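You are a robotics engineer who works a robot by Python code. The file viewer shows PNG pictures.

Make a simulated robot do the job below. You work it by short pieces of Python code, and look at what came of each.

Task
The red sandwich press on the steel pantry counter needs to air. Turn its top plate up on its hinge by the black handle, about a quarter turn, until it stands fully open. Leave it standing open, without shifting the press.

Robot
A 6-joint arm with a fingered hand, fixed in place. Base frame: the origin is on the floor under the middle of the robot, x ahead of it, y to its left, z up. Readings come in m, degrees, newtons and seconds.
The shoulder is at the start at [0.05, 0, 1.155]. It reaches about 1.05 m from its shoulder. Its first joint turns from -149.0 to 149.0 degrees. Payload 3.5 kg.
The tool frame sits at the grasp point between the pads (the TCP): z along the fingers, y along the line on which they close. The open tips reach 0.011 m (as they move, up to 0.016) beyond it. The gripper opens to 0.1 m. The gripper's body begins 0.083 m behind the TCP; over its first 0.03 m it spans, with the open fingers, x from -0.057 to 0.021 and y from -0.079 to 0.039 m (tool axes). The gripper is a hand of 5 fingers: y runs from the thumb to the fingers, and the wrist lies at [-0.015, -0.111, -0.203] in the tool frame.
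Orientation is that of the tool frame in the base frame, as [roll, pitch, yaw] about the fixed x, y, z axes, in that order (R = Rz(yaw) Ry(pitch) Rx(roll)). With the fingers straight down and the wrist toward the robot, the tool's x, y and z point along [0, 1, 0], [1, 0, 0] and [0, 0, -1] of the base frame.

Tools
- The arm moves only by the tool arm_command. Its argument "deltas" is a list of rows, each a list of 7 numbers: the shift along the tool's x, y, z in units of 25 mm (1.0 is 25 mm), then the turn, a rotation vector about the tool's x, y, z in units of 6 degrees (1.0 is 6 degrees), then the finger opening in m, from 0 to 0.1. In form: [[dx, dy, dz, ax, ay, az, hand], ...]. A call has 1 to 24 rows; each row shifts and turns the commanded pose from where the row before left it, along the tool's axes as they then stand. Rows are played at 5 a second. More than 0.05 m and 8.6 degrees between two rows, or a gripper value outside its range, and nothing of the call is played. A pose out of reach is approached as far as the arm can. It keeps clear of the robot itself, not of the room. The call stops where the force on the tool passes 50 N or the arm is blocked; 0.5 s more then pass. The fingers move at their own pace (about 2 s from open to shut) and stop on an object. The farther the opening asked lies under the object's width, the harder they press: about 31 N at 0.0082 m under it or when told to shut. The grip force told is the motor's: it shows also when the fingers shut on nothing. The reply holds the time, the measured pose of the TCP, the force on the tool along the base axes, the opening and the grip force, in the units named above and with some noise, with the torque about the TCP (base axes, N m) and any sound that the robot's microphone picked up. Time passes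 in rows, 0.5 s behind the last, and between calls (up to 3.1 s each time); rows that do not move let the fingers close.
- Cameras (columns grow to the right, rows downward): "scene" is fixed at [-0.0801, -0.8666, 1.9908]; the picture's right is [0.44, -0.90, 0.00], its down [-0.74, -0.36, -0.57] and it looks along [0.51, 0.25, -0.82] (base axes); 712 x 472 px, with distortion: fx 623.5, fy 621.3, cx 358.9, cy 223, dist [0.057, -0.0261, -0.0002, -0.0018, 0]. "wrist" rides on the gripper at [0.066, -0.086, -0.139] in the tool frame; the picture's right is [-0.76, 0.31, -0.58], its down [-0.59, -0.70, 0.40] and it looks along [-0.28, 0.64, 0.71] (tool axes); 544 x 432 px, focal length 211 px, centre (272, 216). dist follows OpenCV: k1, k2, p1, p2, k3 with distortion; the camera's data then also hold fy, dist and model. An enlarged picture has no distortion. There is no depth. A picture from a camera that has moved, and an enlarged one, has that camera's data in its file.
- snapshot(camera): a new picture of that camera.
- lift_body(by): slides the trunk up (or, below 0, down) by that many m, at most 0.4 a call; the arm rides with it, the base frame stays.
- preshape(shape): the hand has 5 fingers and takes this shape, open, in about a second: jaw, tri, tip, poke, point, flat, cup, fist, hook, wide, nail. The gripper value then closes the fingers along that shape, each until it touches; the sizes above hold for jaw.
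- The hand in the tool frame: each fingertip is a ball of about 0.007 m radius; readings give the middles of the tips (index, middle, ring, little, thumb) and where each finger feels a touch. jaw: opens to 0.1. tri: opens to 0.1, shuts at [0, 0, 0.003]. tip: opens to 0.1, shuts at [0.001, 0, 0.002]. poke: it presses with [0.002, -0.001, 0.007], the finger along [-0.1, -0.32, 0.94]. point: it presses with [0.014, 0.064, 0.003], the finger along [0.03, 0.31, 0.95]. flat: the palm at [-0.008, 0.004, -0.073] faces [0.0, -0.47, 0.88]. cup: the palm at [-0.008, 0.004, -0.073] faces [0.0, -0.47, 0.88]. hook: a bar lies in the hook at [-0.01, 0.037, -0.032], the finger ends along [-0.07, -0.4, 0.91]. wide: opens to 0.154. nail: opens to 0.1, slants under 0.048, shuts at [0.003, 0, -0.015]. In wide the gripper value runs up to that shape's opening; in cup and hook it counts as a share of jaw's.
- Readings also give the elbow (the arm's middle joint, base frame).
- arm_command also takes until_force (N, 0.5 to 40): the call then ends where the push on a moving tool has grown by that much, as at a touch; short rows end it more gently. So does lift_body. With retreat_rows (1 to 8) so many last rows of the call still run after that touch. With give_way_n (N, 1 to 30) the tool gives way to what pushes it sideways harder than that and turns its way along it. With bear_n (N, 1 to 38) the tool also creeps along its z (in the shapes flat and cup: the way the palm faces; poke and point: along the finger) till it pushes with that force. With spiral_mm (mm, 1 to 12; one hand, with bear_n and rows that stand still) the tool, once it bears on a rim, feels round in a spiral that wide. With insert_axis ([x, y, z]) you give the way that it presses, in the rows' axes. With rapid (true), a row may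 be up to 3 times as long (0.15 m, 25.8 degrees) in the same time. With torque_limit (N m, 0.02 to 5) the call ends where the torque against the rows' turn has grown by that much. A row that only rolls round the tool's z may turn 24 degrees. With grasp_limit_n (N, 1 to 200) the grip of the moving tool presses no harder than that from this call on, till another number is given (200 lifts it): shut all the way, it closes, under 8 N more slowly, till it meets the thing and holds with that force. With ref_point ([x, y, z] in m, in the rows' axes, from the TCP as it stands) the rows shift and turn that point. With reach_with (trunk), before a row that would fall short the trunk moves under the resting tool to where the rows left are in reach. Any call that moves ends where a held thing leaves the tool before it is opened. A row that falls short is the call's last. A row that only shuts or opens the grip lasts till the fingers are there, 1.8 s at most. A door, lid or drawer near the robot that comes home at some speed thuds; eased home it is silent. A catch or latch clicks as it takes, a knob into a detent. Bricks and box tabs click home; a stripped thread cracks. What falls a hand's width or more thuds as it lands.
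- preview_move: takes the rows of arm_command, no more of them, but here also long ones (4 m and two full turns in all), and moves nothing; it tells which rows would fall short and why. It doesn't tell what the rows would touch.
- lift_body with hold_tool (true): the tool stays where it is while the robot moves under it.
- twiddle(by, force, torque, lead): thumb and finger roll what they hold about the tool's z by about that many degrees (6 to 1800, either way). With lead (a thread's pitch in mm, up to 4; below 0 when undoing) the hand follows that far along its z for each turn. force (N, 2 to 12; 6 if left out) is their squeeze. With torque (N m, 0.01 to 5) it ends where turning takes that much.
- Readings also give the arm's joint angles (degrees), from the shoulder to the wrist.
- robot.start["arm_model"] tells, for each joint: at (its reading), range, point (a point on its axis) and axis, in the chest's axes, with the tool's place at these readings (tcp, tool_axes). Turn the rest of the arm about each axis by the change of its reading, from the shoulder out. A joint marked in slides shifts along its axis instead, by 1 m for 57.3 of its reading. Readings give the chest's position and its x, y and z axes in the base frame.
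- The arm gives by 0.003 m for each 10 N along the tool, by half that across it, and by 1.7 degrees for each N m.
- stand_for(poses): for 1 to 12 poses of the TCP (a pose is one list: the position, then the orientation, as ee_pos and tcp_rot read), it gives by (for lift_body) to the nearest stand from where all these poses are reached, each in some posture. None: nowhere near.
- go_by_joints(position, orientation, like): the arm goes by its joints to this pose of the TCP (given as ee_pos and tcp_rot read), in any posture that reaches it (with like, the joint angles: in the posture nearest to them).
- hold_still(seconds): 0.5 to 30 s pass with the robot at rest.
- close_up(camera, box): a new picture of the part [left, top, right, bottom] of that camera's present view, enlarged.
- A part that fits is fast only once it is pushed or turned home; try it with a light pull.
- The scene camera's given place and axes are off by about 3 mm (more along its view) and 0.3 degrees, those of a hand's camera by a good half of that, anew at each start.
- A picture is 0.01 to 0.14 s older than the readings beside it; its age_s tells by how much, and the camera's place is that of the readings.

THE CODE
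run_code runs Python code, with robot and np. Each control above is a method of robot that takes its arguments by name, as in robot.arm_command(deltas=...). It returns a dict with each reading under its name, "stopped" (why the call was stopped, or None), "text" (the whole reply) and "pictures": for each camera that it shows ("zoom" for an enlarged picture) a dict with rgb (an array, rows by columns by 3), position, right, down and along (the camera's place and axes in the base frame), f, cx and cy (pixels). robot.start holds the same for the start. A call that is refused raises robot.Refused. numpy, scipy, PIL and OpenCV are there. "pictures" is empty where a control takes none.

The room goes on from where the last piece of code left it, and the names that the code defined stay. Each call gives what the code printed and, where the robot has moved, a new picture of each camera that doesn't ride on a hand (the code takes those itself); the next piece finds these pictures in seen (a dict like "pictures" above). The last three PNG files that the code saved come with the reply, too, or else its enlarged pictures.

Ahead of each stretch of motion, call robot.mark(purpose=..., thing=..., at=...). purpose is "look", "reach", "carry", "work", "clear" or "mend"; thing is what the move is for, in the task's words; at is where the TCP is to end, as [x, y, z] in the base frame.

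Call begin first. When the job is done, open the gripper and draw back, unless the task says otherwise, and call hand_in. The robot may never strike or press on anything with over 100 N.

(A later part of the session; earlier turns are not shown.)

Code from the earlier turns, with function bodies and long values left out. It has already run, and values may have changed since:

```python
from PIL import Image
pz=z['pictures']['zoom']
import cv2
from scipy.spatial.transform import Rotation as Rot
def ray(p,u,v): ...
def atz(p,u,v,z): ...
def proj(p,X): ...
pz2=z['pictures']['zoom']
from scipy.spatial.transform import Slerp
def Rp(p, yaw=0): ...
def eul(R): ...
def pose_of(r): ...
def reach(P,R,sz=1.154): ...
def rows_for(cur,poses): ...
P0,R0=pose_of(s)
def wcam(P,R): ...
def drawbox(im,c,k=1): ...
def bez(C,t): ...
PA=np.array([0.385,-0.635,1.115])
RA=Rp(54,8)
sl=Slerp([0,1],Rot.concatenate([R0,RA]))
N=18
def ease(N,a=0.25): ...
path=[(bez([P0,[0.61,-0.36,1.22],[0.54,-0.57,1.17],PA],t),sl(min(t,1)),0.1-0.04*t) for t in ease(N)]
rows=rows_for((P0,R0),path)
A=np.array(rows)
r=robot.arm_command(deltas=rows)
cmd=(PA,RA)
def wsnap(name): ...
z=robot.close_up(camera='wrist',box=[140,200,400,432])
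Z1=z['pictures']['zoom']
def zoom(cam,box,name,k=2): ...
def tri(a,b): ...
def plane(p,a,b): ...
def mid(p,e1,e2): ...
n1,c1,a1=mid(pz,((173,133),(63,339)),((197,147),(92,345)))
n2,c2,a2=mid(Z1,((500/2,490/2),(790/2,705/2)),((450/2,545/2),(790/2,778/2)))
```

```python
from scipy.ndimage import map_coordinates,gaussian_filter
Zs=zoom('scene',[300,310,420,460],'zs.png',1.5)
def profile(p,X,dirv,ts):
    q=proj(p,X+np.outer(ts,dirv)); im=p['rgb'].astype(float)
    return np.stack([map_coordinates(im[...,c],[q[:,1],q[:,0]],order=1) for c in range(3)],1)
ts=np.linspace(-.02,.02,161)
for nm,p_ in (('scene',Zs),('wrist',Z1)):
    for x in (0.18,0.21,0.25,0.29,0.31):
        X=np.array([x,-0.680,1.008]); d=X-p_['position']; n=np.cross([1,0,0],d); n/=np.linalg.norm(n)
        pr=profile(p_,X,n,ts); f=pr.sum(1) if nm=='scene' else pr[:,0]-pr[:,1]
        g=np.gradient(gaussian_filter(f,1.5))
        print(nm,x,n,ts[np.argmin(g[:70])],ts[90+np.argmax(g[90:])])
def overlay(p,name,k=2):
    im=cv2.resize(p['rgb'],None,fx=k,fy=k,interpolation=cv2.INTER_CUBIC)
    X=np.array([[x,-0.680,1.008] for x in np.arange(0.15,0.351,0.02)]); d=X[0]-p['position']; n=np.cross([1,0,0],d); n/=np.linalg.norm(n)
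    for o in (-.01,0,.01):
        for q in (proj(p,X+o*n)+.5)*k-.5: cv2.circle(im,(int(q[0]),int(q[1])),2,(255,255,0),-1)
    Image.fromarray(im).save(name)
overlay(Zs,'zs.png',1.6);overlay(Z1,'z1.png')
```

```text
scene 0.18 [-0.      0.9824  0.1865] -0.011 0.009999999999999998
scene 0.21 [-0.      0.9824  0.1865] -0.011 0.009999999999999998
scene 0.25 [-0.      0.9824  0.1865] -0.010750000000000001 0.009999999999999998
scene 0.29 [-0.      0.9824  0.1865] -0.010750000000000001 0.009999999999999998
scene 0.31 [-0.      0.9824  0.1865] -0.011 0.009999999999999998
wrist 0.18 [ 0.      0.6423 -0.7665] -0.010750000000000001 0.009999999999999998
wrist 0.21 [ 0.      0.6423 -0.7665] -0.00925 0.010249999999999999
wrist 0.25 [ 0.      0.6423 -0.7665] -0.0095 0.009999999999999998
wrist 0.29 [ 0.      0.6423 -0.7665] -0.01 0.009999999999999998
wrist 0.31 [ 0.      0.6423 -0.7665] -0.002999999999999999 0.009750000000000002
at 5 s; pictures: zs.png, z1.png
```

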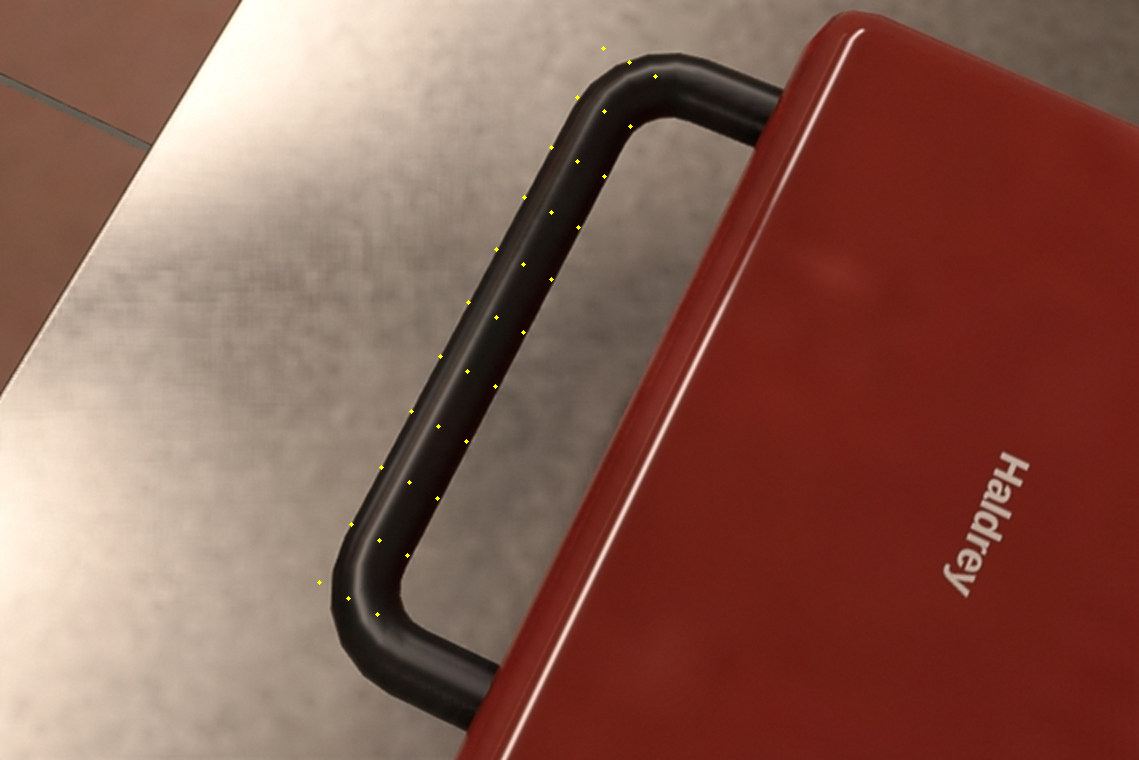

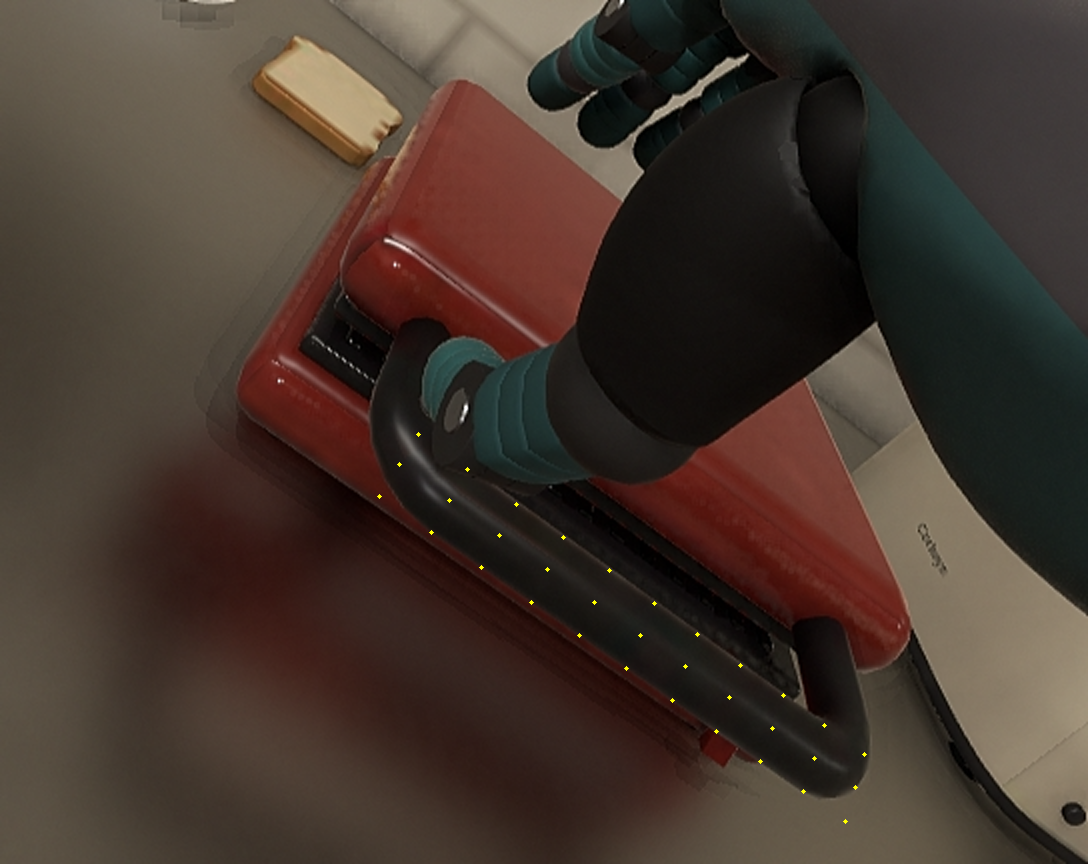

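```python
BAR=np.array([0.235,-0.6803,1.008]); DEP=0.008
RG=Rp(43); PG=BAR+RG.apply([0,0,DEP])
sl=Slerp([0,1],Rot.concatenate([RA,RG]))
path=[(bez([PA,[0.305,-0.655,1.08],[0.245,-0.668,1.03],PG],t),sl(min(t,1)),0.06-0.01*t) for t in ease(11,0.3)]
tips=np.array(r['fingertips'])
for P,R,g in path:
    b=R.inv().apply(np.array([P[0],*BAR[1:]])-P); T=P+R.apply(tips)
    print(P,round(reach(P,R)[0],3),b,np.linalg.norm(T[:,1:]-BAR[1:],axis=1).min().round(3),T[:4,2].min().round(3),T[:,1].min().round(3))
rows=rows_for(cmd,path); print(robot.preview_move(deltas=rows)['text'])
for zz in (0.98,1.0,1.02): print(atz(pz2,308,248,zz),atz(pz2,364,282,zz),atz(pz2,307,474,zz),'lid rear',atz(pz2,300,265,zz+.02),atz(pz2,230,470,zz+.02))
```

```text
[ 0.3767 -0.6371  1.1113] 0.519 [-0.0058 -0.0268  0.1086] 0.107 1.13 -0.671
[ 0.3605 -0.6411  1.1035] 0.512 [-0.0048 -0.0267  0.0996] 0.098 1.123 -0.675
[ 0.3375 -0.6468  1.0913] 0.504 [-0.0035 -0.0255  0.086 ] 0.084 1.111 -0.68
[ 0.3142 -0.6528  1.0773] 0.496 [-0.0024 -0.023   0.0709] 0.07 1.098 -0.685
[ 0.2932 -0.6585  1.063 ] 0.492 [-0.0015 -0.0195  0.0559] 0.057 1.084 -0.69
[ 0.275  -0.6641  1.0489] 0.489 [-0.0009 -0.0154  0.0412] 0.045 1.071 -0.695
[ 0.2597 -0.6696  1.0353] 0.489 [-0.0004 -0.011   0.0272] 0.037 1.058 -0.7
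[ 0.2477 -0.6753  1.0225] 0.491 [-0.0001 -0.0066  0.0138] 0.034 1.046 -0.705
[ 0.2398 -0.6806  1.0119] 0.496 [ 0.     -0.003   0.0025] 0.036 1.036 -0.709
[ 0.2362 -0.6843  1.0055] 0.499 [ 0.     -0.0009 -0.0046] 0.039 1.03 -0.713
[ 0.235  -0.6862  1.0025] 0.501 [ 0.    -0.    -0.008] 0.039 1.027 -0.714
every row is in reach
fingertips at the last pose, as now bent (base frame): [[0.242, -0.715, 1.027], [0.225, -0.715, 1.027], [0.209, -0.713, 1.03], [0.193, -0.703, 1.041], [0.236, -0.663, 0.973]]
[ 0.335  -0.9659  0.98  ] [ 0.3313 -0.993   0.98  ] [ 0.241  -0.9952  0.98  ] lid rear [ 0.318 -0.963  1.   ] [ 0.2219 -0.9632  1.    ]
[ 0.3268 -0.9639  1.    ] [ 0.3231 -0.9905  1.    ] [ 0.2346 -0.9926  1.    ] lid rear [ 0.3099 -0.9611  1.02  ] [ 0.2158 -0.9612  1.02  ]
[ 0.3186 -0.9619  1.02  ] [ 0.315 -0.988  1.02 ] [ 0.2283 -0.9901  1.02  ] lid rear [ 0.3019 -0.9591  1.04  ] [ 0.2098 -0.9593  1.04  ]
at 5 s; pictures: scene
```

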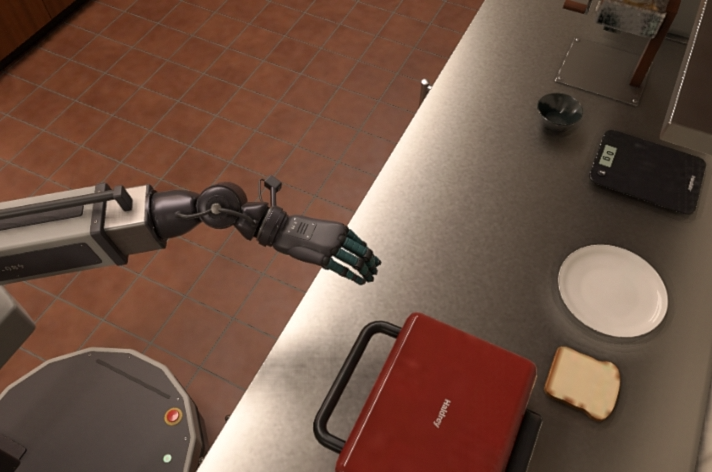

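```python
robot.mark(purpose='reach',thing='black handle of the sandwich press',at=PG.tolist())
r=robot.arm_command(deltas=rows); print(r['text']); cmd=(PG,RG)
W2=wsnap('w1.png')
Z2=zoom('wrist',[90,130,370,380],'z1.png'); 
im=cv2.resize(Z2['rgb'],None,fx=2,fy=2,interpolation=cv2.INTER_CUBIC)
X=np.array([[x,-0.6803,1.008] for x in np.arange(0.17,0.331,0.02)]); d=X[0]-Z2['position']; n=np.cross([1,0,0],d); n/=np.linalg.norm(n)
for o in (-.01,.01):
    for q in (proj(Z2,X+o*n)+.5)*2-.5: cv2.circle(im,(int(q[0]),int(q[1])),2,(255,255,0),-1)
Image.fromarray(im).save('z1.png')
SZ0=zoom('scene',[410,340,560,472],'zs.png',1.5)
```

```text
time: 7.4
ee_pos: [0.238, -0.6861, 1.0021]
tcp_rot: [132.8, 0.1, 0.1]
wrist_force: [0.7, 0.5, 0.2]
ft_torque: [0.0, 0.0, 0.0]
finger_gap: 0.0506
gripper_force: 0.0
shape: jaw
fingertips: [[0.0062, 0.0314, 0.0039], [-0.0105, 0.0312, 0.0035], [-0.0265, 0.0328, 0.0005], [-0.042, 0.0315, -0.012], [-0.0003, -0.0315, 0.0018]]
joint angles: [69.3, 79.0, 0.0, 1.3, -102.5, -21.0, 105.4]
elbow: [0.1893, -0.3671, 1.0784]
joints allow a turn about the tool's z of: [130.0, -20.0]
trunk travel left (down, up): [-0.65, 0.06]
chest position: [-0.0021, -0.0002, 1.1555]
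chest axes: [[1.0, 0.0, 0.0015], [0.0, 1.0, 0.0005], [-0.0015, -0.0005, 1.0]]
at 7 s; pictures: scene, w1.png, z1.png, zs.png
```

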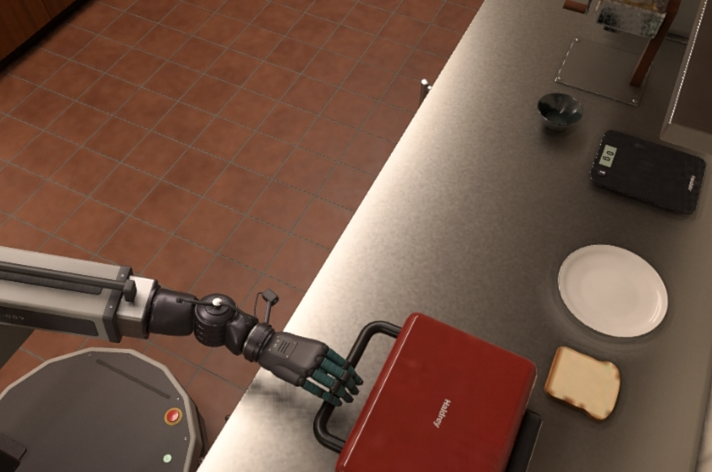

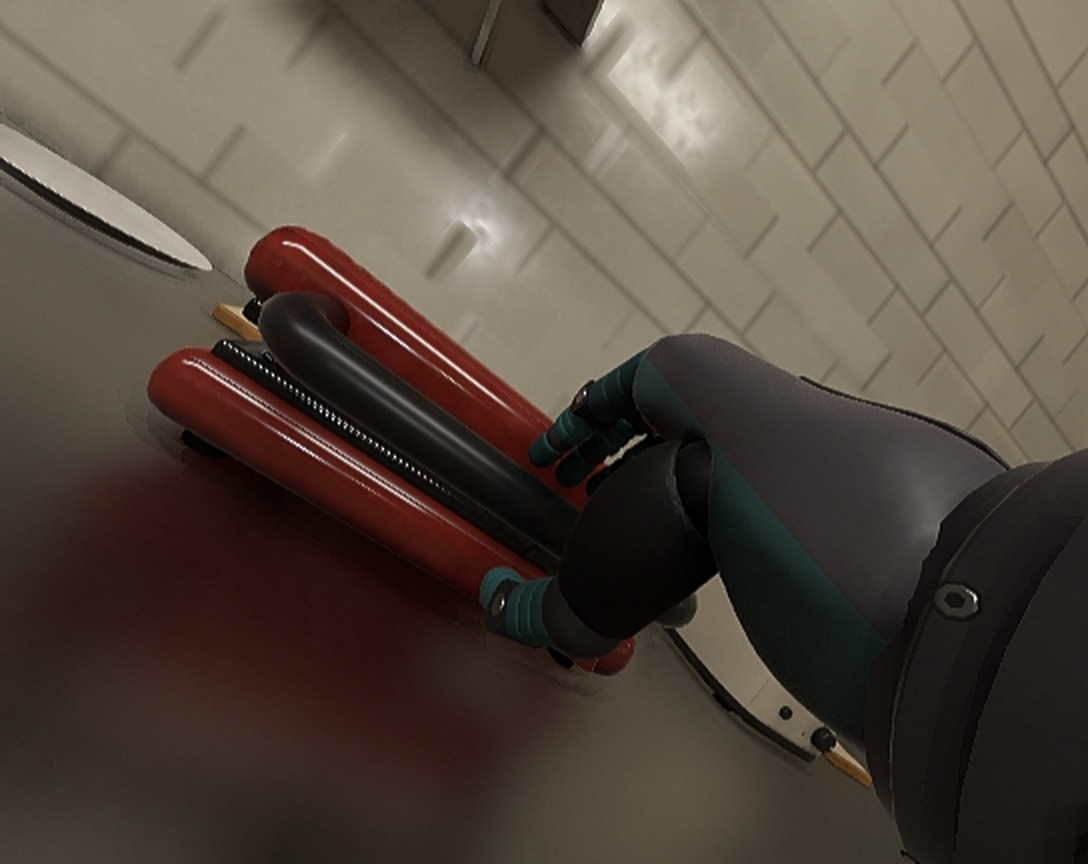

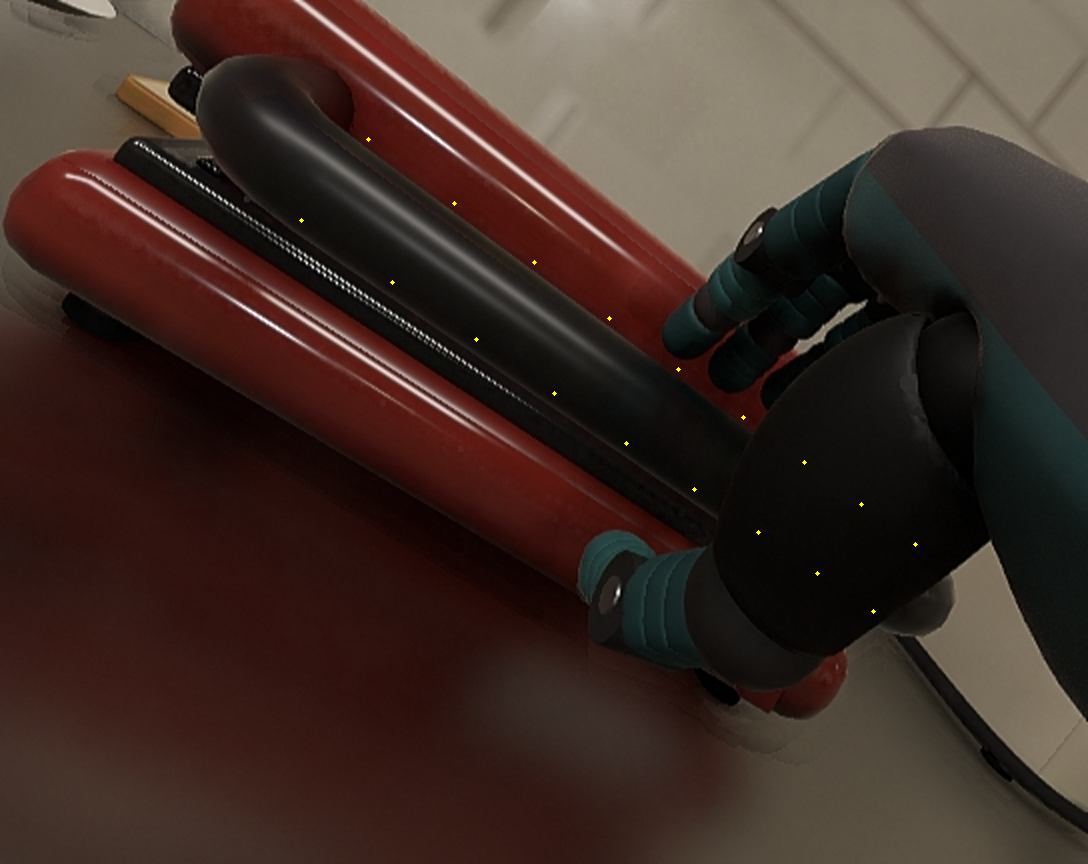

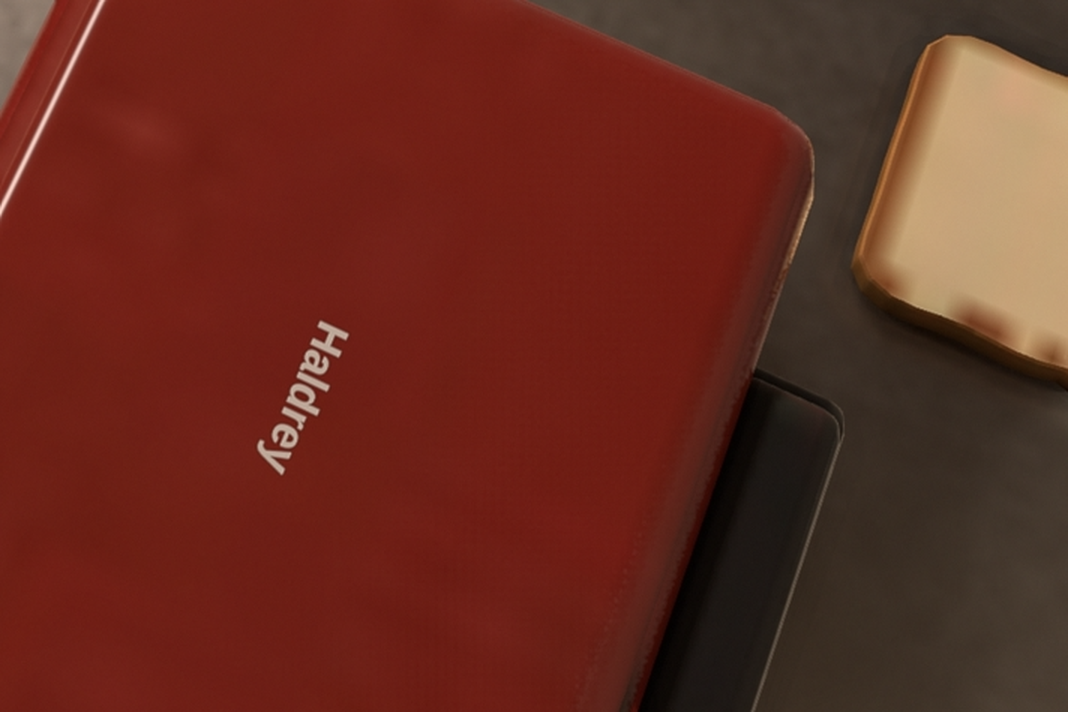

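```python
def edges(p_,X0,xs):
    out=[]
    for x in xs:
        X=np.array([x,*X0[1:]]); d=X-p_['position']; n=np.cross([1,0,0],d); n/=np.linalg.norm(n)
        pr=profile(p_,X,n,ts); f=pr[:,0]-pr[:,1]; g=np.gradient(gaussian_filter(f,1.5)); g2=np.gradient(gaussian_filter(pr.sum(1),1.5))
        out.append((x,ts[np.argmin(g[:70])],ts[100+np.argmin(g2[100:145])],ts[100+np.argmax(g2[100:145])]))
    return n,np.array(out)
print(edges(Z2,BAR,(0.24,0.26,0.28,0.30)))
n2,c2,a2=mid(Z2,((400/2,178/2),(700/2,398/2)),((350/2,262/2),(650/2,472/2)))
n1=np.array([0,0.6423,-0.7665]);c1=n1@BAR+0.0001
yz=np.linalg.solve([n1[1:],n2[1:]],[c1,c2-n2[0]*0.27]);print(yz,a2*np.linalg.norm(yz-Z2['position'][1:]),Z2['position'],W2['position'])
```

```text
(array([ 0.    ,  0.17  , -0.9854]), array([[ 0.24  , -0.0083,  0.0128,  0.0118],
       [ 0.26  , -0.0085,  0.0128,  0.0118],
       [ 0.28  , -0.0085,  0.0158,  0.0148],
       [ 0.3   , -0.0085,  0.0155,  0.0145]]))
[-0.6835  1.0051] 0.019749586897479555 [ 0.3041 -0.5255  1.0347] [ 0.3041 -0.5255  1.0347]
at 7 s; pictures: none, as the robot has not moved
```

```python
BAR=np.array([0.235,-0.6825,1.006]); PG=BAR+RG.apply([0,0,DEP])
rows=rows_for(cmd,[(PG,RG,0.035),(PG,RG,0.0)])
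robot.mark(purpose='reach',thing='black handle of the sandwich press',at=PG.tolist())
r=robot.arm_command(deltas=rows,grasp_limit_n=14); print(r['text']); cmd=(PG,RG)
W3=wsnap('w1.png')
Z3=zoom('wrist',[220,170,340,330],'z1.png')
SZ0=zoom('scene',[410,340,560,472],'zs.png',1.5)
```

```text
time: 10.1
ee_pos: [0.2389, -0.6896, 1.0013]
tcp_rot: [132.8, 0.4, 0.1]
wrist_force: [0.6, -4.1, 0.3]
ft_torque: [0.04, 0.19, 0.1]
finger_gap: 0.0125
gripper_force: 13.5
shape: jaw
fingertips: [[0.0067, 0.0129, 0.0021], [-0.0103, 0.0119, 0.0024], [-0.0275, 0.0135, 0.0002], [-0.0436, 0.0139, -0.0111], [-0.0002, -0.0124, 0.0033]]
touch: [[0.0064, 0.0099, -0.0063], [-0.0113, 0.0082, -0.0022], [-0.0284, 0.0091, -0.0029], [-0.0428, 0.0097, -0.0102], [0.0002, -0.0095, -0.0028]]
joint angles: [69.4, 78.8, 0.0, 1.5, -103.1, -20.9, 105.7]
elbow: [0.1909, -0.3702, 1.0744]
joints allow a turn about the tool's z of: [130.0, -20.0]
trunk travel left (down, up): [-0.65, 0.06]
chest position: [-0.0021, -0.0006, 1.1555]
chest axes: [[1.0, 0.0, 0.0015], [0.0, 1.0, 0.0008], [-0.0015, -0.0008, 1.0]]
at 10 s; pictures: scene, w1.png, z1.png, zs.png
```

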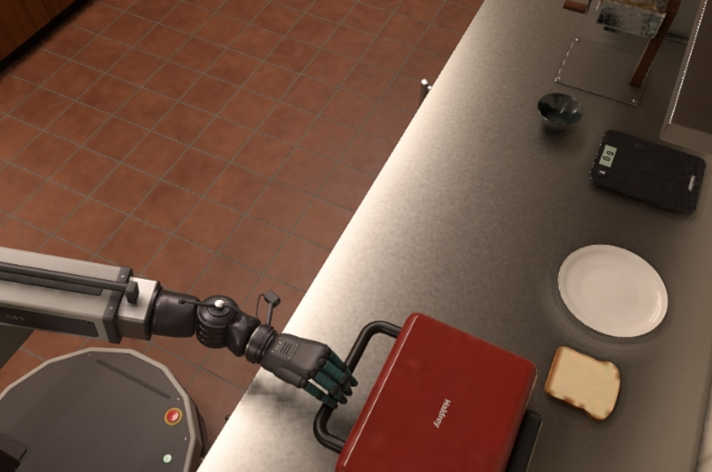

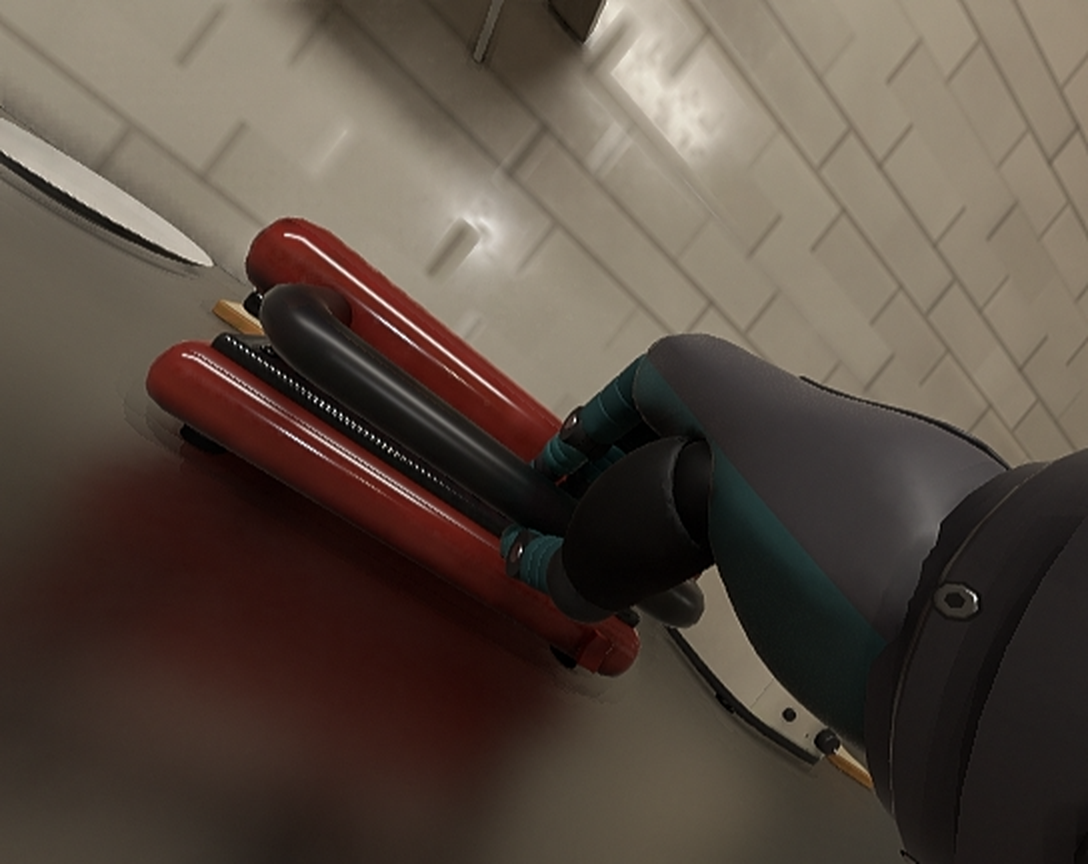

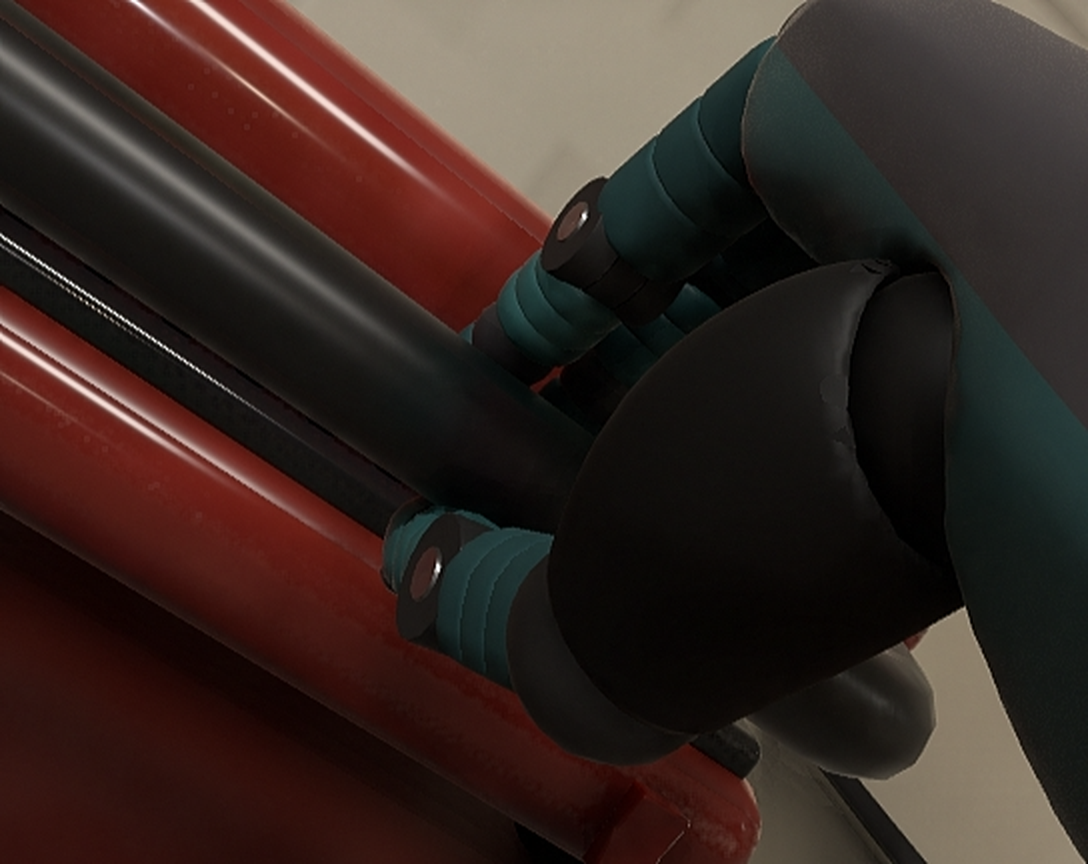

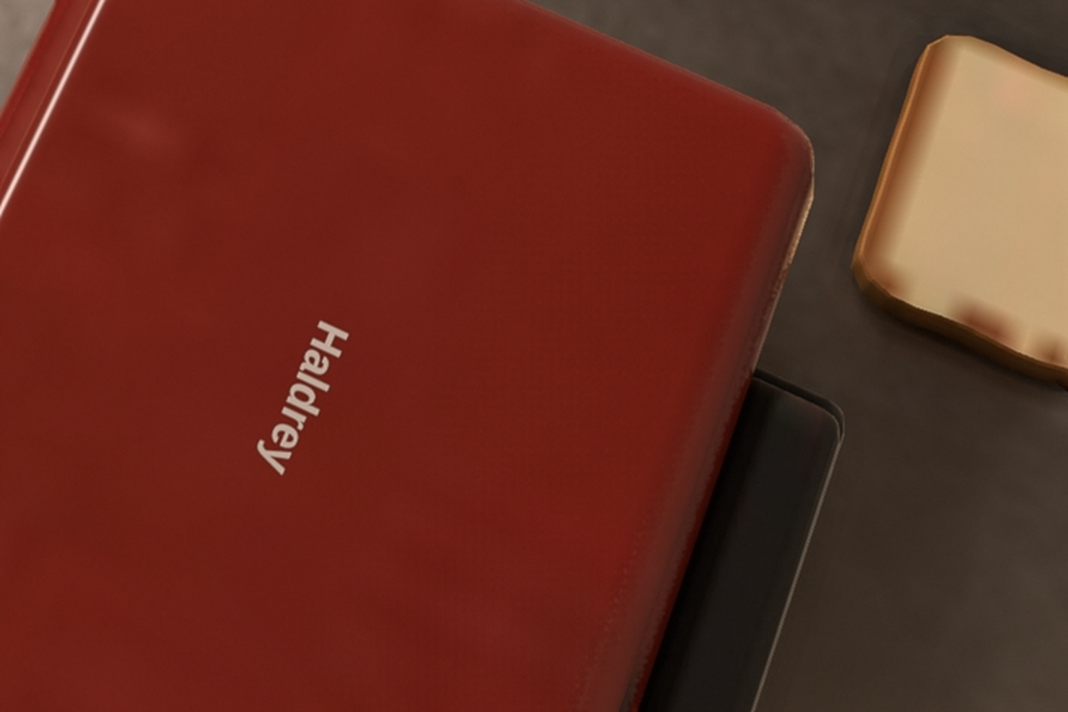

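```python
H=np.array([0.235,-0.970,0.988])
def barat(th,H=None,B=None):
    H=globals()['H'] if H is None else H; B=BAR if B is None else B
    return H+Rot.from_euler('x',th,degrees=True).apply(B-H)
def tcp_for(b,p_): R=Rp(p_); return b+R.apply([0,0,DEP]),R
path=[(*tcp_for(barat(th),43),0.0) for th in (1.5,4,7,10,13,15)]
rows=rows_for(cmd,path)
robot.mark(purpose='work',thing='top plate of the sandwich press, by its black handle',at=path[-1][0].tolist())
r=robot.arm_command(deltas=rows,until_force=20); print(r['text']); cmd=path[-1][:2]; print(cmd[0])
W4=wsnap('w1.png')
SZ1=zoom('scene',[410,340,560,472],'zs.png',1.5)
```

```text
time: 13.6
ee_pos: [0.2377, -0.7041, 1.0723]
tcp_rot: [133.1, 0.2, 0.2]
wrist_force: [3.4, -1.1, -5.3]
ft_torque: [0.08, 0.07, 0.04]
finger_gap: 0.0097
gripper_force: 14.2
shape: jaw
fingertips: [[0.0068, 0.011, 0.003], [-0.0105, 0.0086, 0.0026], [-0.028, 0.0121, 0.0004], [-0.0434, 0.0123, -0.011], [-0.0002, -0.0124, 0.0033]]
touch: [[0.0077, 0.0095, -0.0114], [-0.01, 0.0071, -0.0034], [-0.0277, 0.0078, -0.0038], [-0.0427, 0.009, -0.0106], [0.0009, -0.0111, -0.0054]]
joint angles: [70.2, 87.3, 0.0, 1.7, -79.6, -19.8, 80.9]
elbow: [0.1877, -0.3841, 1.1341]
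joints allow a turn about the tool's z of: [140.0, -10.0]
trunk travel left (down, up): [-0.65, 0.06]
chest position: [-0.0011, -0.0021, 1.154]
chest axes: [[1.0, 0.0001, 0.0009], [-0.0001, 1.0, 0.0011], [-0.0009, -0.0011, 1.0]]
[ 0.235  -0.7028  1.0743]
at 14 s; pictures: scene, w1.png, zs.png
```

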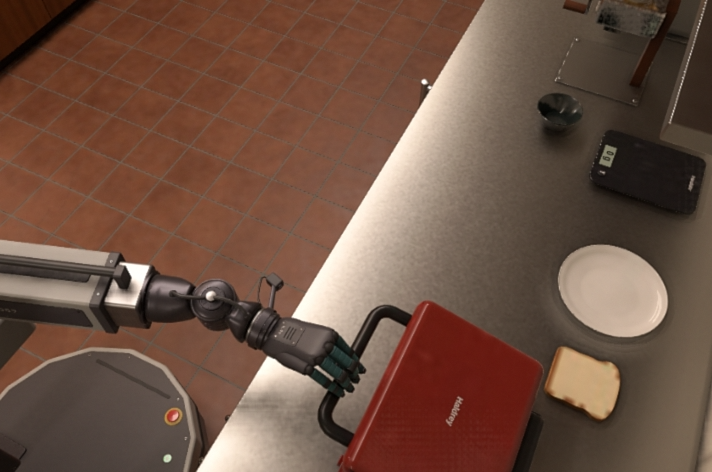

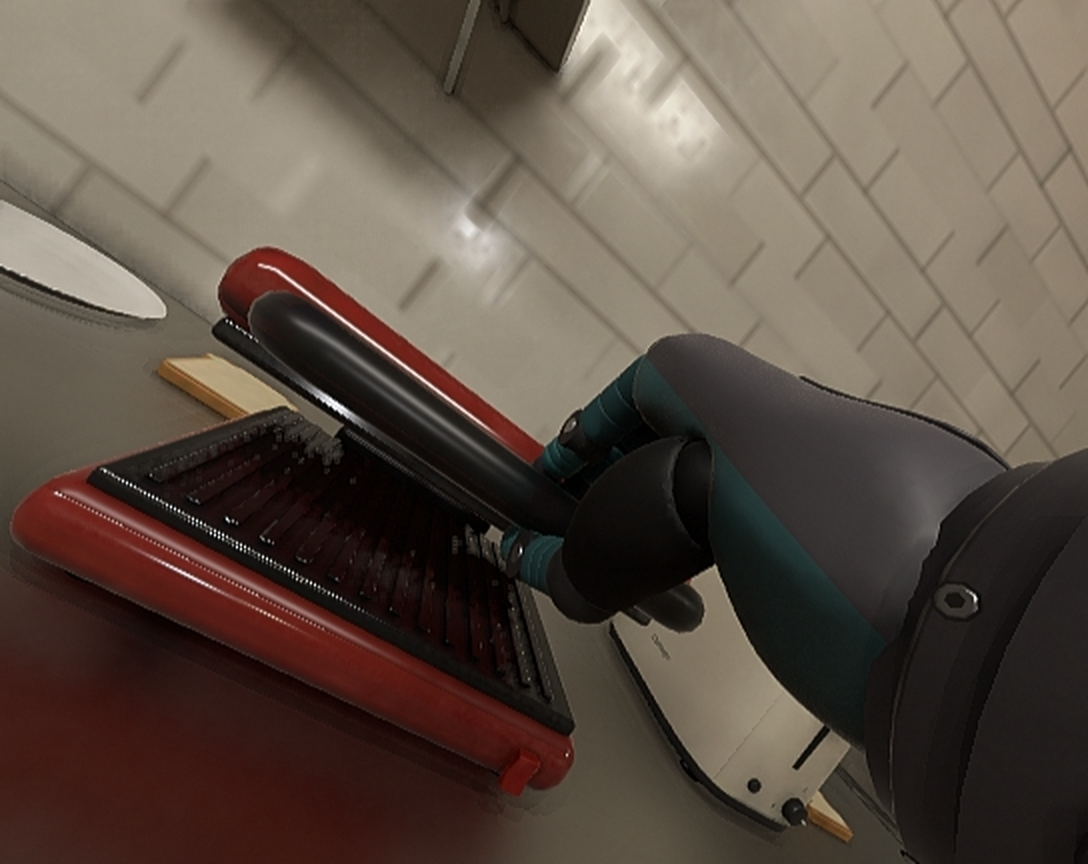

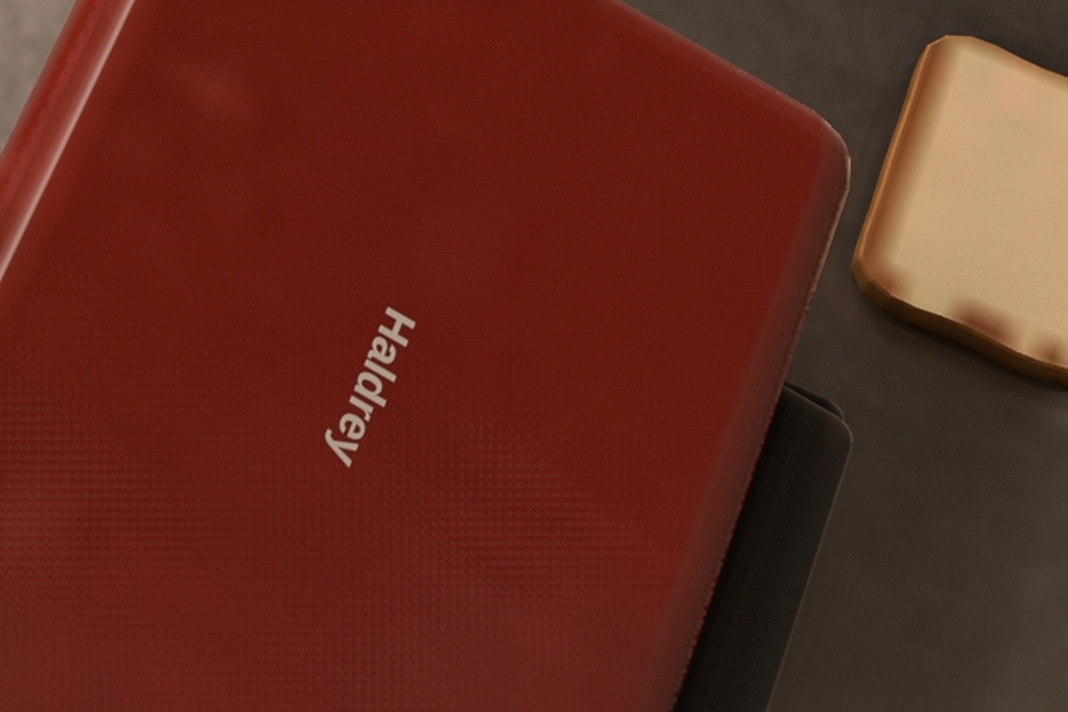

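```python
def atx(p,u,v,x):
    o,d=ray(p,u,v);return o+d*(x-o[0])/d[0]
def logo(Z,box):
    im=Z['rgb'].astype(float); l,t,rr,b=box; g=im[t:b,l:rr,1]; bg=np.median(g); w=np.clip((g-bg-15),0,None); w=np.minimum(w,np.percentile(w[w>0],70))
    yy,xx=np.mgrid[t:b,l:rr]; return (xx*w).sum()/w.sum(),(yy*w).sum()/w.sum()
l0=logo(SZ0,(150,190,260,340)); l1=logo(SZ1,(190,190,300,340)); print(l0,l1)
L0=atz(SZ0,*l0,1.031); L1=atx(SZ1,*l1,L0[0]); print(L0,L1)
# handle corner centroid from scene
Zh=zoom('scene',[300,290,420,460],'z2.png',1.5)
def barfit(Z,X0,xs):
    out=[]
    for x in xs:
        X=np.array([x,*X0[1:]]); d=X-Z['position']; n=np.cross([1,0,0],d); n/=np.linalg.norm(n)
        g=np.gradient(gaussian_filter(profile(Z,X,n,ts).sum(1),1.5)); out.append((ts[np.argmin(g[:70])]+ts[90+np.argmax(g[90:])])/2)
    return n,out
Pm,Rm=pose_of(r); b1=Pm+Rm.apply([0,-0.001,-0.009]); print(b1,barat(15))
n,o=barfit(Zh,b1,(0.175,0.28,0.30,0.31)); print(n,o)
B0=np.array([0.235,-0.6804,1.008]); B1=b1+n*np.median(o)+np.array([0,0,0.002])
def rigid(A,B):
    A=np.array(A)[:,1:];B=np.array(B)[:,1:]; a=(A-A.mean(0))@[1,1j]; b=(B-B.mean(0))@[1,1j]; q=(b*a.conj()).sum();q/=abs(q)
    c=((B.mean(0)@[1,1j])-q*(A.mean(0)@[1,1j]))/(1-q); return np.degrees(np.angle(q)),c
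C0=atz(SZ0,790/1.5,135/1.5,1.028);C1=atx(SZ1,828/1.5,140/1.5,C0[0]);print(C0,C1)
print(rigid([B0,L0],[B1,L1]),rigid([B0,L0,C0],[B1,L1,C1]), np.linalg.norm((B0-L0)[1:]),np.linalg.norm((B1-L1)[1:]))
Z4=zoom('wrist',[110,170,270,290],'z1.png')
Zk=zoom('scene',[500,390,570,472],'za.png',1.5)
```

```text
(np.float64(201.8322956712216), np.float64(263.11054593033083)) (np.float64(246.69412154121383), np.float64(255.99477487843515))
[ 0.2504 -0.847   1.031 ] [ 0.2504 -0.8632  1.0628]
[ 0.2377 -0.6968  1.0777] [ 0.235  -0.697   1.0798]
[-0.      0.9832  0.1828] [np.float64(0.004250000000000001), np.float64(0.004250000000000001), np.float64(0.004250000000000001), np.float64(0.004250000000000001)]
[ 0.388  -0.9484  1.028 ] [ 0.388  -0.9584  1.0351]
(np.float64(13.798667173797867), np.complex128(-0.9862146282944054+0.9867523227761129j)) (np.float64(13.96605114265492), np.complex128(-0.9832250676216958+0.9886081776629299j)) 0.16816227511823734 0.1714334695194937
at 14 s; pictures: z2.png, z1.png, za.png
```

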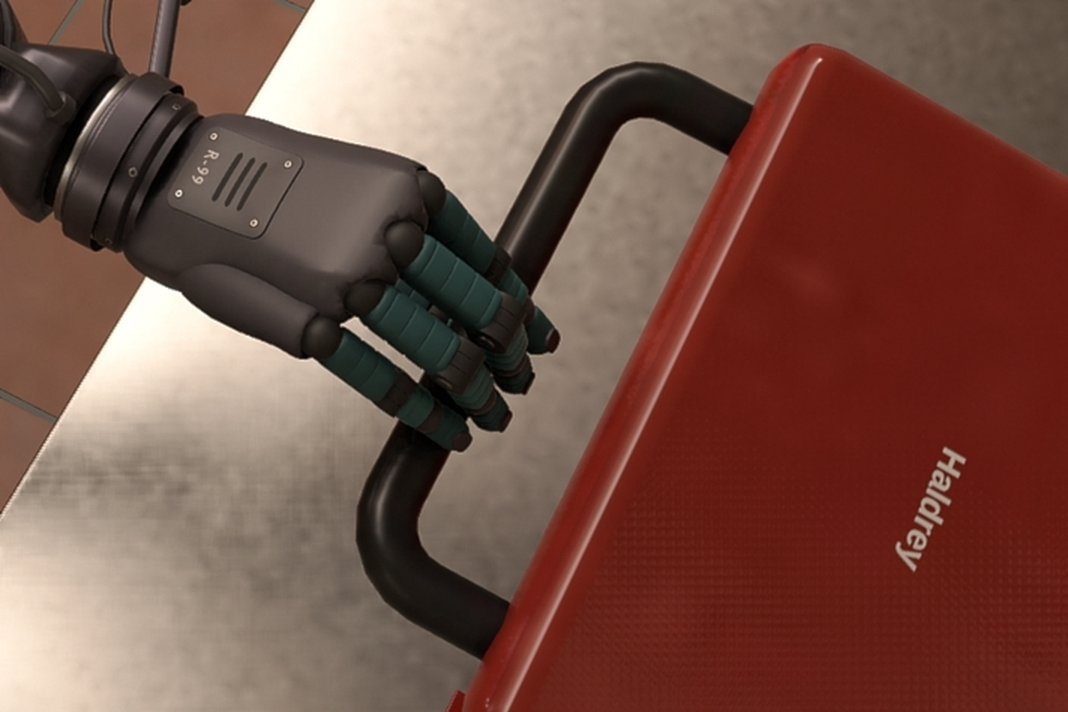

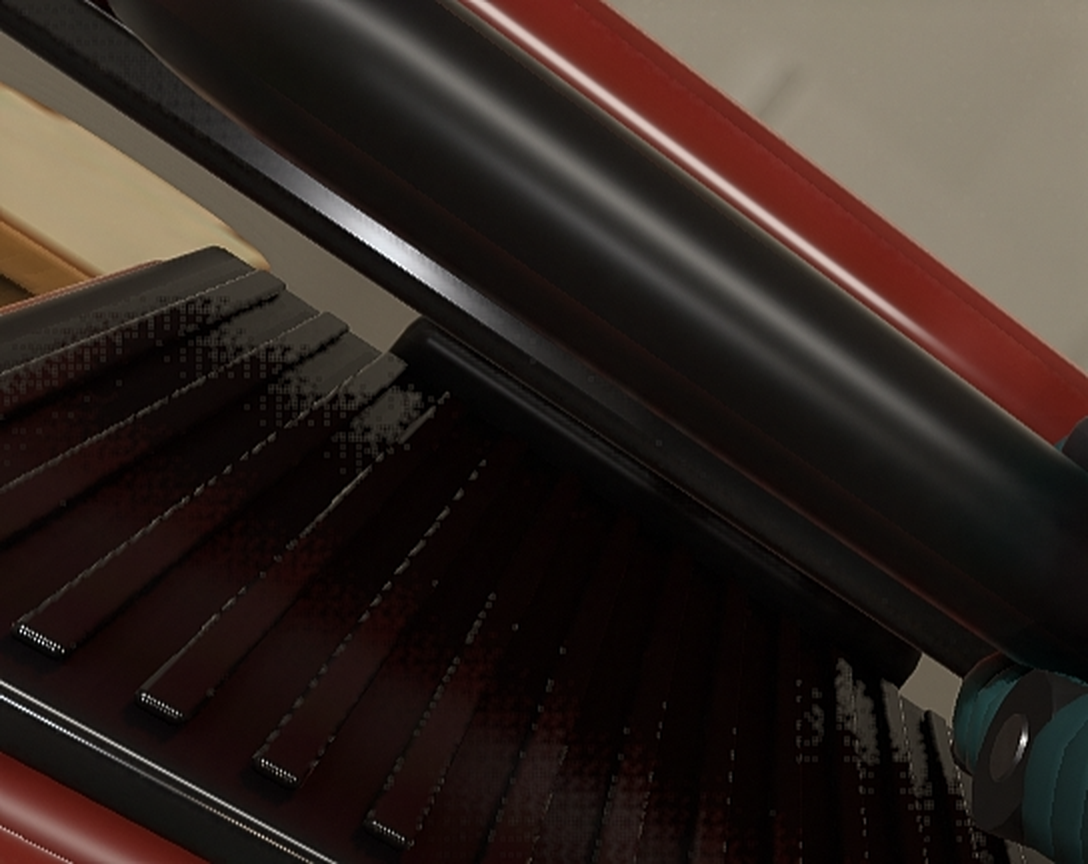

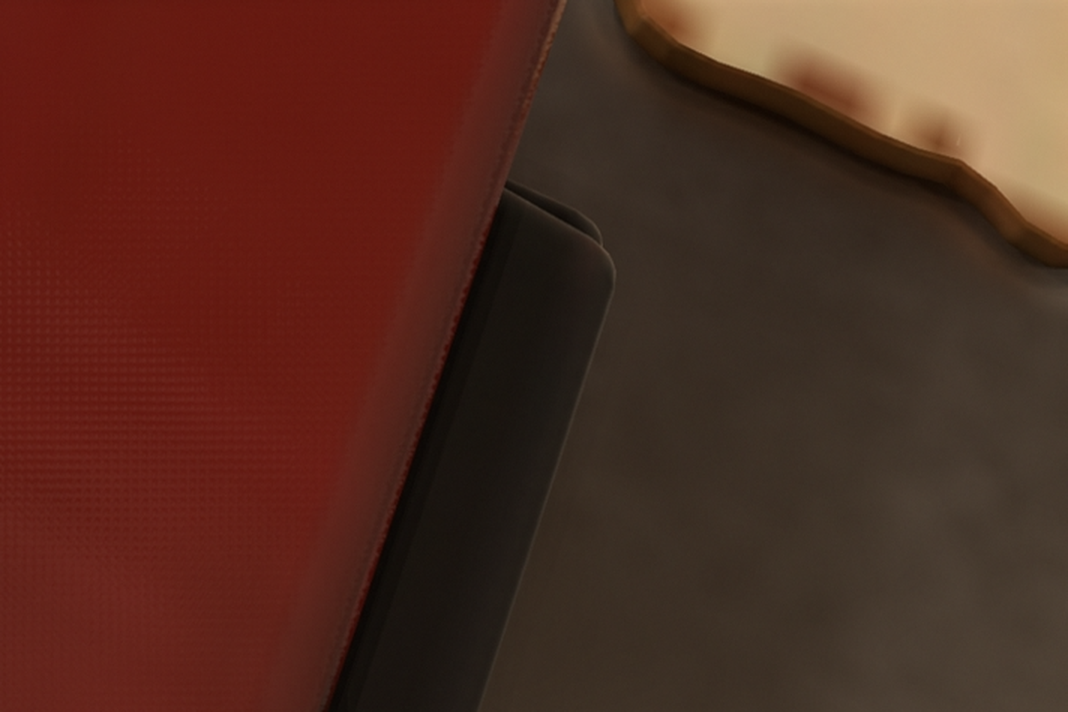

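```python
from scipy.optimize import least_squares
def tube_off(Z,X,axis,half=0.017):
    d=X-Z['position']; n=np.cross(axis,d); n/=np.linalg.norm(n); tt=np.linspace(-half,half,341)
    g=np.gradient(gaussian_filter(profile(Z,X,n,tt).sum(1),3)); a=tt[5+np.argmin(g[5:150])]; b=tt[190+np.argmax(g[190:-5])]
    return n,(a+b)/2,b-a
def tube_plane(Z,X,axis):
    n,o,w=tube_off(Z,X,axis); Xc=X+n*o; d=Xc-Z['position']; n=np.cross(axis,d); n/=np.linalg.norm(n); return n,n@Xc,w
ay=np.array([0,1.,0]);ax=np.array([1.,0,0])
lidpts=[]
for x0 in (0.342,0.15):
    for y in (-0.708,-0.715,-0.722):
        X=np.array([x0,y,1.008]); n,c,w=tube_plane(Zs,X,ay); X[0]=(c-n[1:]@X[1:])/n[0]; lidpts.append((X,ay)); print(X,w)
for x in (0.178,0.29,0.31):
    X=np.array([x,-0.68,1.008]); n,c,w=tube_plane(Zs,X,ax); X[1]=(c-n[2]*X[2])/n[1]; lidpts.append((X,ax)); print(X,w)
def rot(X,q): 
    h=np.array([0,q[0],q[1]]); return h+Rot.from_euler('x',q[2],degrees=True).apply(X-h)
def fit(Z,Zl,l,q0):
    q=np.array(q0)
    for it in range(2):
        M=[tube_plane(Z,rot(X,q),Rot.from_euler('x',q[2],degrees=True).apply(a)) for X,a in lidpts]
        def res(q):
            e=[(n@rot(X,q)-c)*1e3 for (X,a),(n,c,w) in zip(lidpts,M)]
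            if l is not None: e+=list((proj(Zl,rot(L0,q))[0]-l)*0.35*2)
            return np.array(e)
        o=least_squares(res,q,x_scale=[.001,.001,.1]);q=o.x
    print(q,o.fun,[round(m[2],4) for m in M]); print(np.sqrt(np.diag(np.linalg.inv(o.jac.T@o.jac)))*0.15); return q,M
q1,M1=fit(Zh,SZ1,l1,[-0.975,0.988,14]); print(rot(B0,q1))
```

```text
[ 0.3484 -0.708   1.008 ] 0.016300000000000002
[ 0.3488 -0.715   1.008 ] 0.016399999999999998
[ 0.3489 -0.722   1.008 ] 0.0167
[ 0.1501 -0.708   1.008 ] 0.0040999999999999995
[ 0.1502 -0.715   1.008 ] 0.004299999999999998
[ 0.1493 -0.722   1.008 ] 0.006200000000000002
[ 0.178  -0.6805  1.008 ] 0.0211
[ 0.29   -0.6805  1.008 ] 0.0209
[ 0.31   -0.6805  1.008 ] 0.020999999999999998
[-0.9791  0.9901 14.8243] [ 1.5846  1.5208  1.7069 -1.7818 -1.2847 -7.3076 -1.3567 -1.3567 -1.3569 -1.9191 -1.4193] [np.float64(0.0214), np.float64(0.0215), np.float64(0.0215), np.float64(0.0067), np.float64(0.006), np.float64(0.0202), np.float64(0.0215), np.float64(0.0215), np.float64(0.0215)]
[0.002  0.0005 0.1336]
[ 0.235  -0.6949  1.0838]
at 14 s; pictures: none, as the robot has not moved
```

```python
def tube_off(Z,X,axis,half=0.02):
    d=X-Z['position']; n=np.cross(axis,d); n/=np.linalg.norm(n); tt=np.linspace(-half,half,401)
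    f=gaussian_filter(profile(Z,X,n,tt).sum(1),2)
    def edge(f,tt):
        bg=np.median(f[:25]); i=np.argmax(f<bg*0.7); lo=f[i:i+25].min(); th=(np.median(f[max(i-30,0):max(i-12,3)])+lo)/2; j=np.argmax(f<th); return tt[j]
    a=edge(f,tt);b=edge(f[::-1],tt[::-1]); return n,(a+b)/2,abs(b-a)
lidpts=[]
for x0 in (0.346,0.152):
    for y in (-0.708,-0.715,-0.722):
        X=np.array([x0,y,1.008]); n,c,w=tube_plane(Zs,X,ay); X[0]=(c-n[1:]@X[1:])/n[0]; lidpts.append((X,ay)); print(X,w)
for x in (0.178,0.29,0.31):
    X=np.array([x,-0.68,1.008]); n,c,w=tube_plane(Zs,X,ax); X[1]=(c-n[2]*X[2])/n[1]; lidpts.append((X,ax)); print(X,w)
q1,M1=fit(Zh,SZ1,l1,[-0.975,0.988,14]); print(rot(B0,q1))
# bar in the tool frame from wrist pictures
def bar_wrist(W,X0):
    out=[]
    for x in (0.27,0.28,0.29,0.30):
        X=np.array([x,*X0[1:]]); d=X-W['position']; n=np.cross([1,0,0],d); n/=np.linalg.norm(n)
        pr=profile(W,X,n,ts); g=np.gradient(gaussian_filter(pr[:,0]-pr[:,1],1.5)); out.append(ts[np.argmin(g[:70])]+0.01)
    return n,out
print(bar_wrist(W3,BAR),bar_wrist(W4,b1),b1)
```

```text
[ 0.3511 -0.708   1.008 ] 0.021200000000000004
[ 0.3515 -0.715   1.008 ] 0.0213
[ 0.3518 -0.722   1.008 ] 0.0212
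[ 0.1421 -0.708   1.008 ] 0.019500000000000003
[ 0.1422 -0.715   1.008 ] 0.019600000000000003
[ 0.1423 -0.722   1.008 ] 0.019800000000000005
[ 0.178  -0.6805  1.008 ] 0.020900000000000002
[ 0.29   -0.6805  1.008 ] 0.020700000000000003
[ 0.31   -0.6805  1.008 ] 0.020700000000000003
[-0.9875  0.9867 13.895 ] [ 0.0058 -0.0945 -0.0448 -0.6968 -0.547  -0.4971 -1.4602 -1.4602 -1.4602 -2.0854 -1.4995] [np.float64(0.0212), np.float64(0.0212), np.float64(0.0213), np.float64(0.0208), np.float64(0.0209), np.float64(0.0208), np.float64(0.0213), np.float64(0.0213), np.float64(0.0213)]
[0.0023 0.0006 0.1342]
[ 0.235  -0.6945  1.0811]
(array([ 0.    ,  0.1642, -0.9864]), [np.float64(-0.0005000000000000004), np.float64(-0.0005000000000000004), np.float64(-0.0005000000000000004), np.float64(-0.0005000000000000004)]) (array([ 0.    ,  0.1785, -0.9839]), [np.float64(-0.0017499999999999998), np.float64(-0.004), np.float64(-0.00375), np.float64(-0.004)]) [ 0.2377 -0.6968  1.0777]
at 14 s; pictures: none, as the robot has not moved
```

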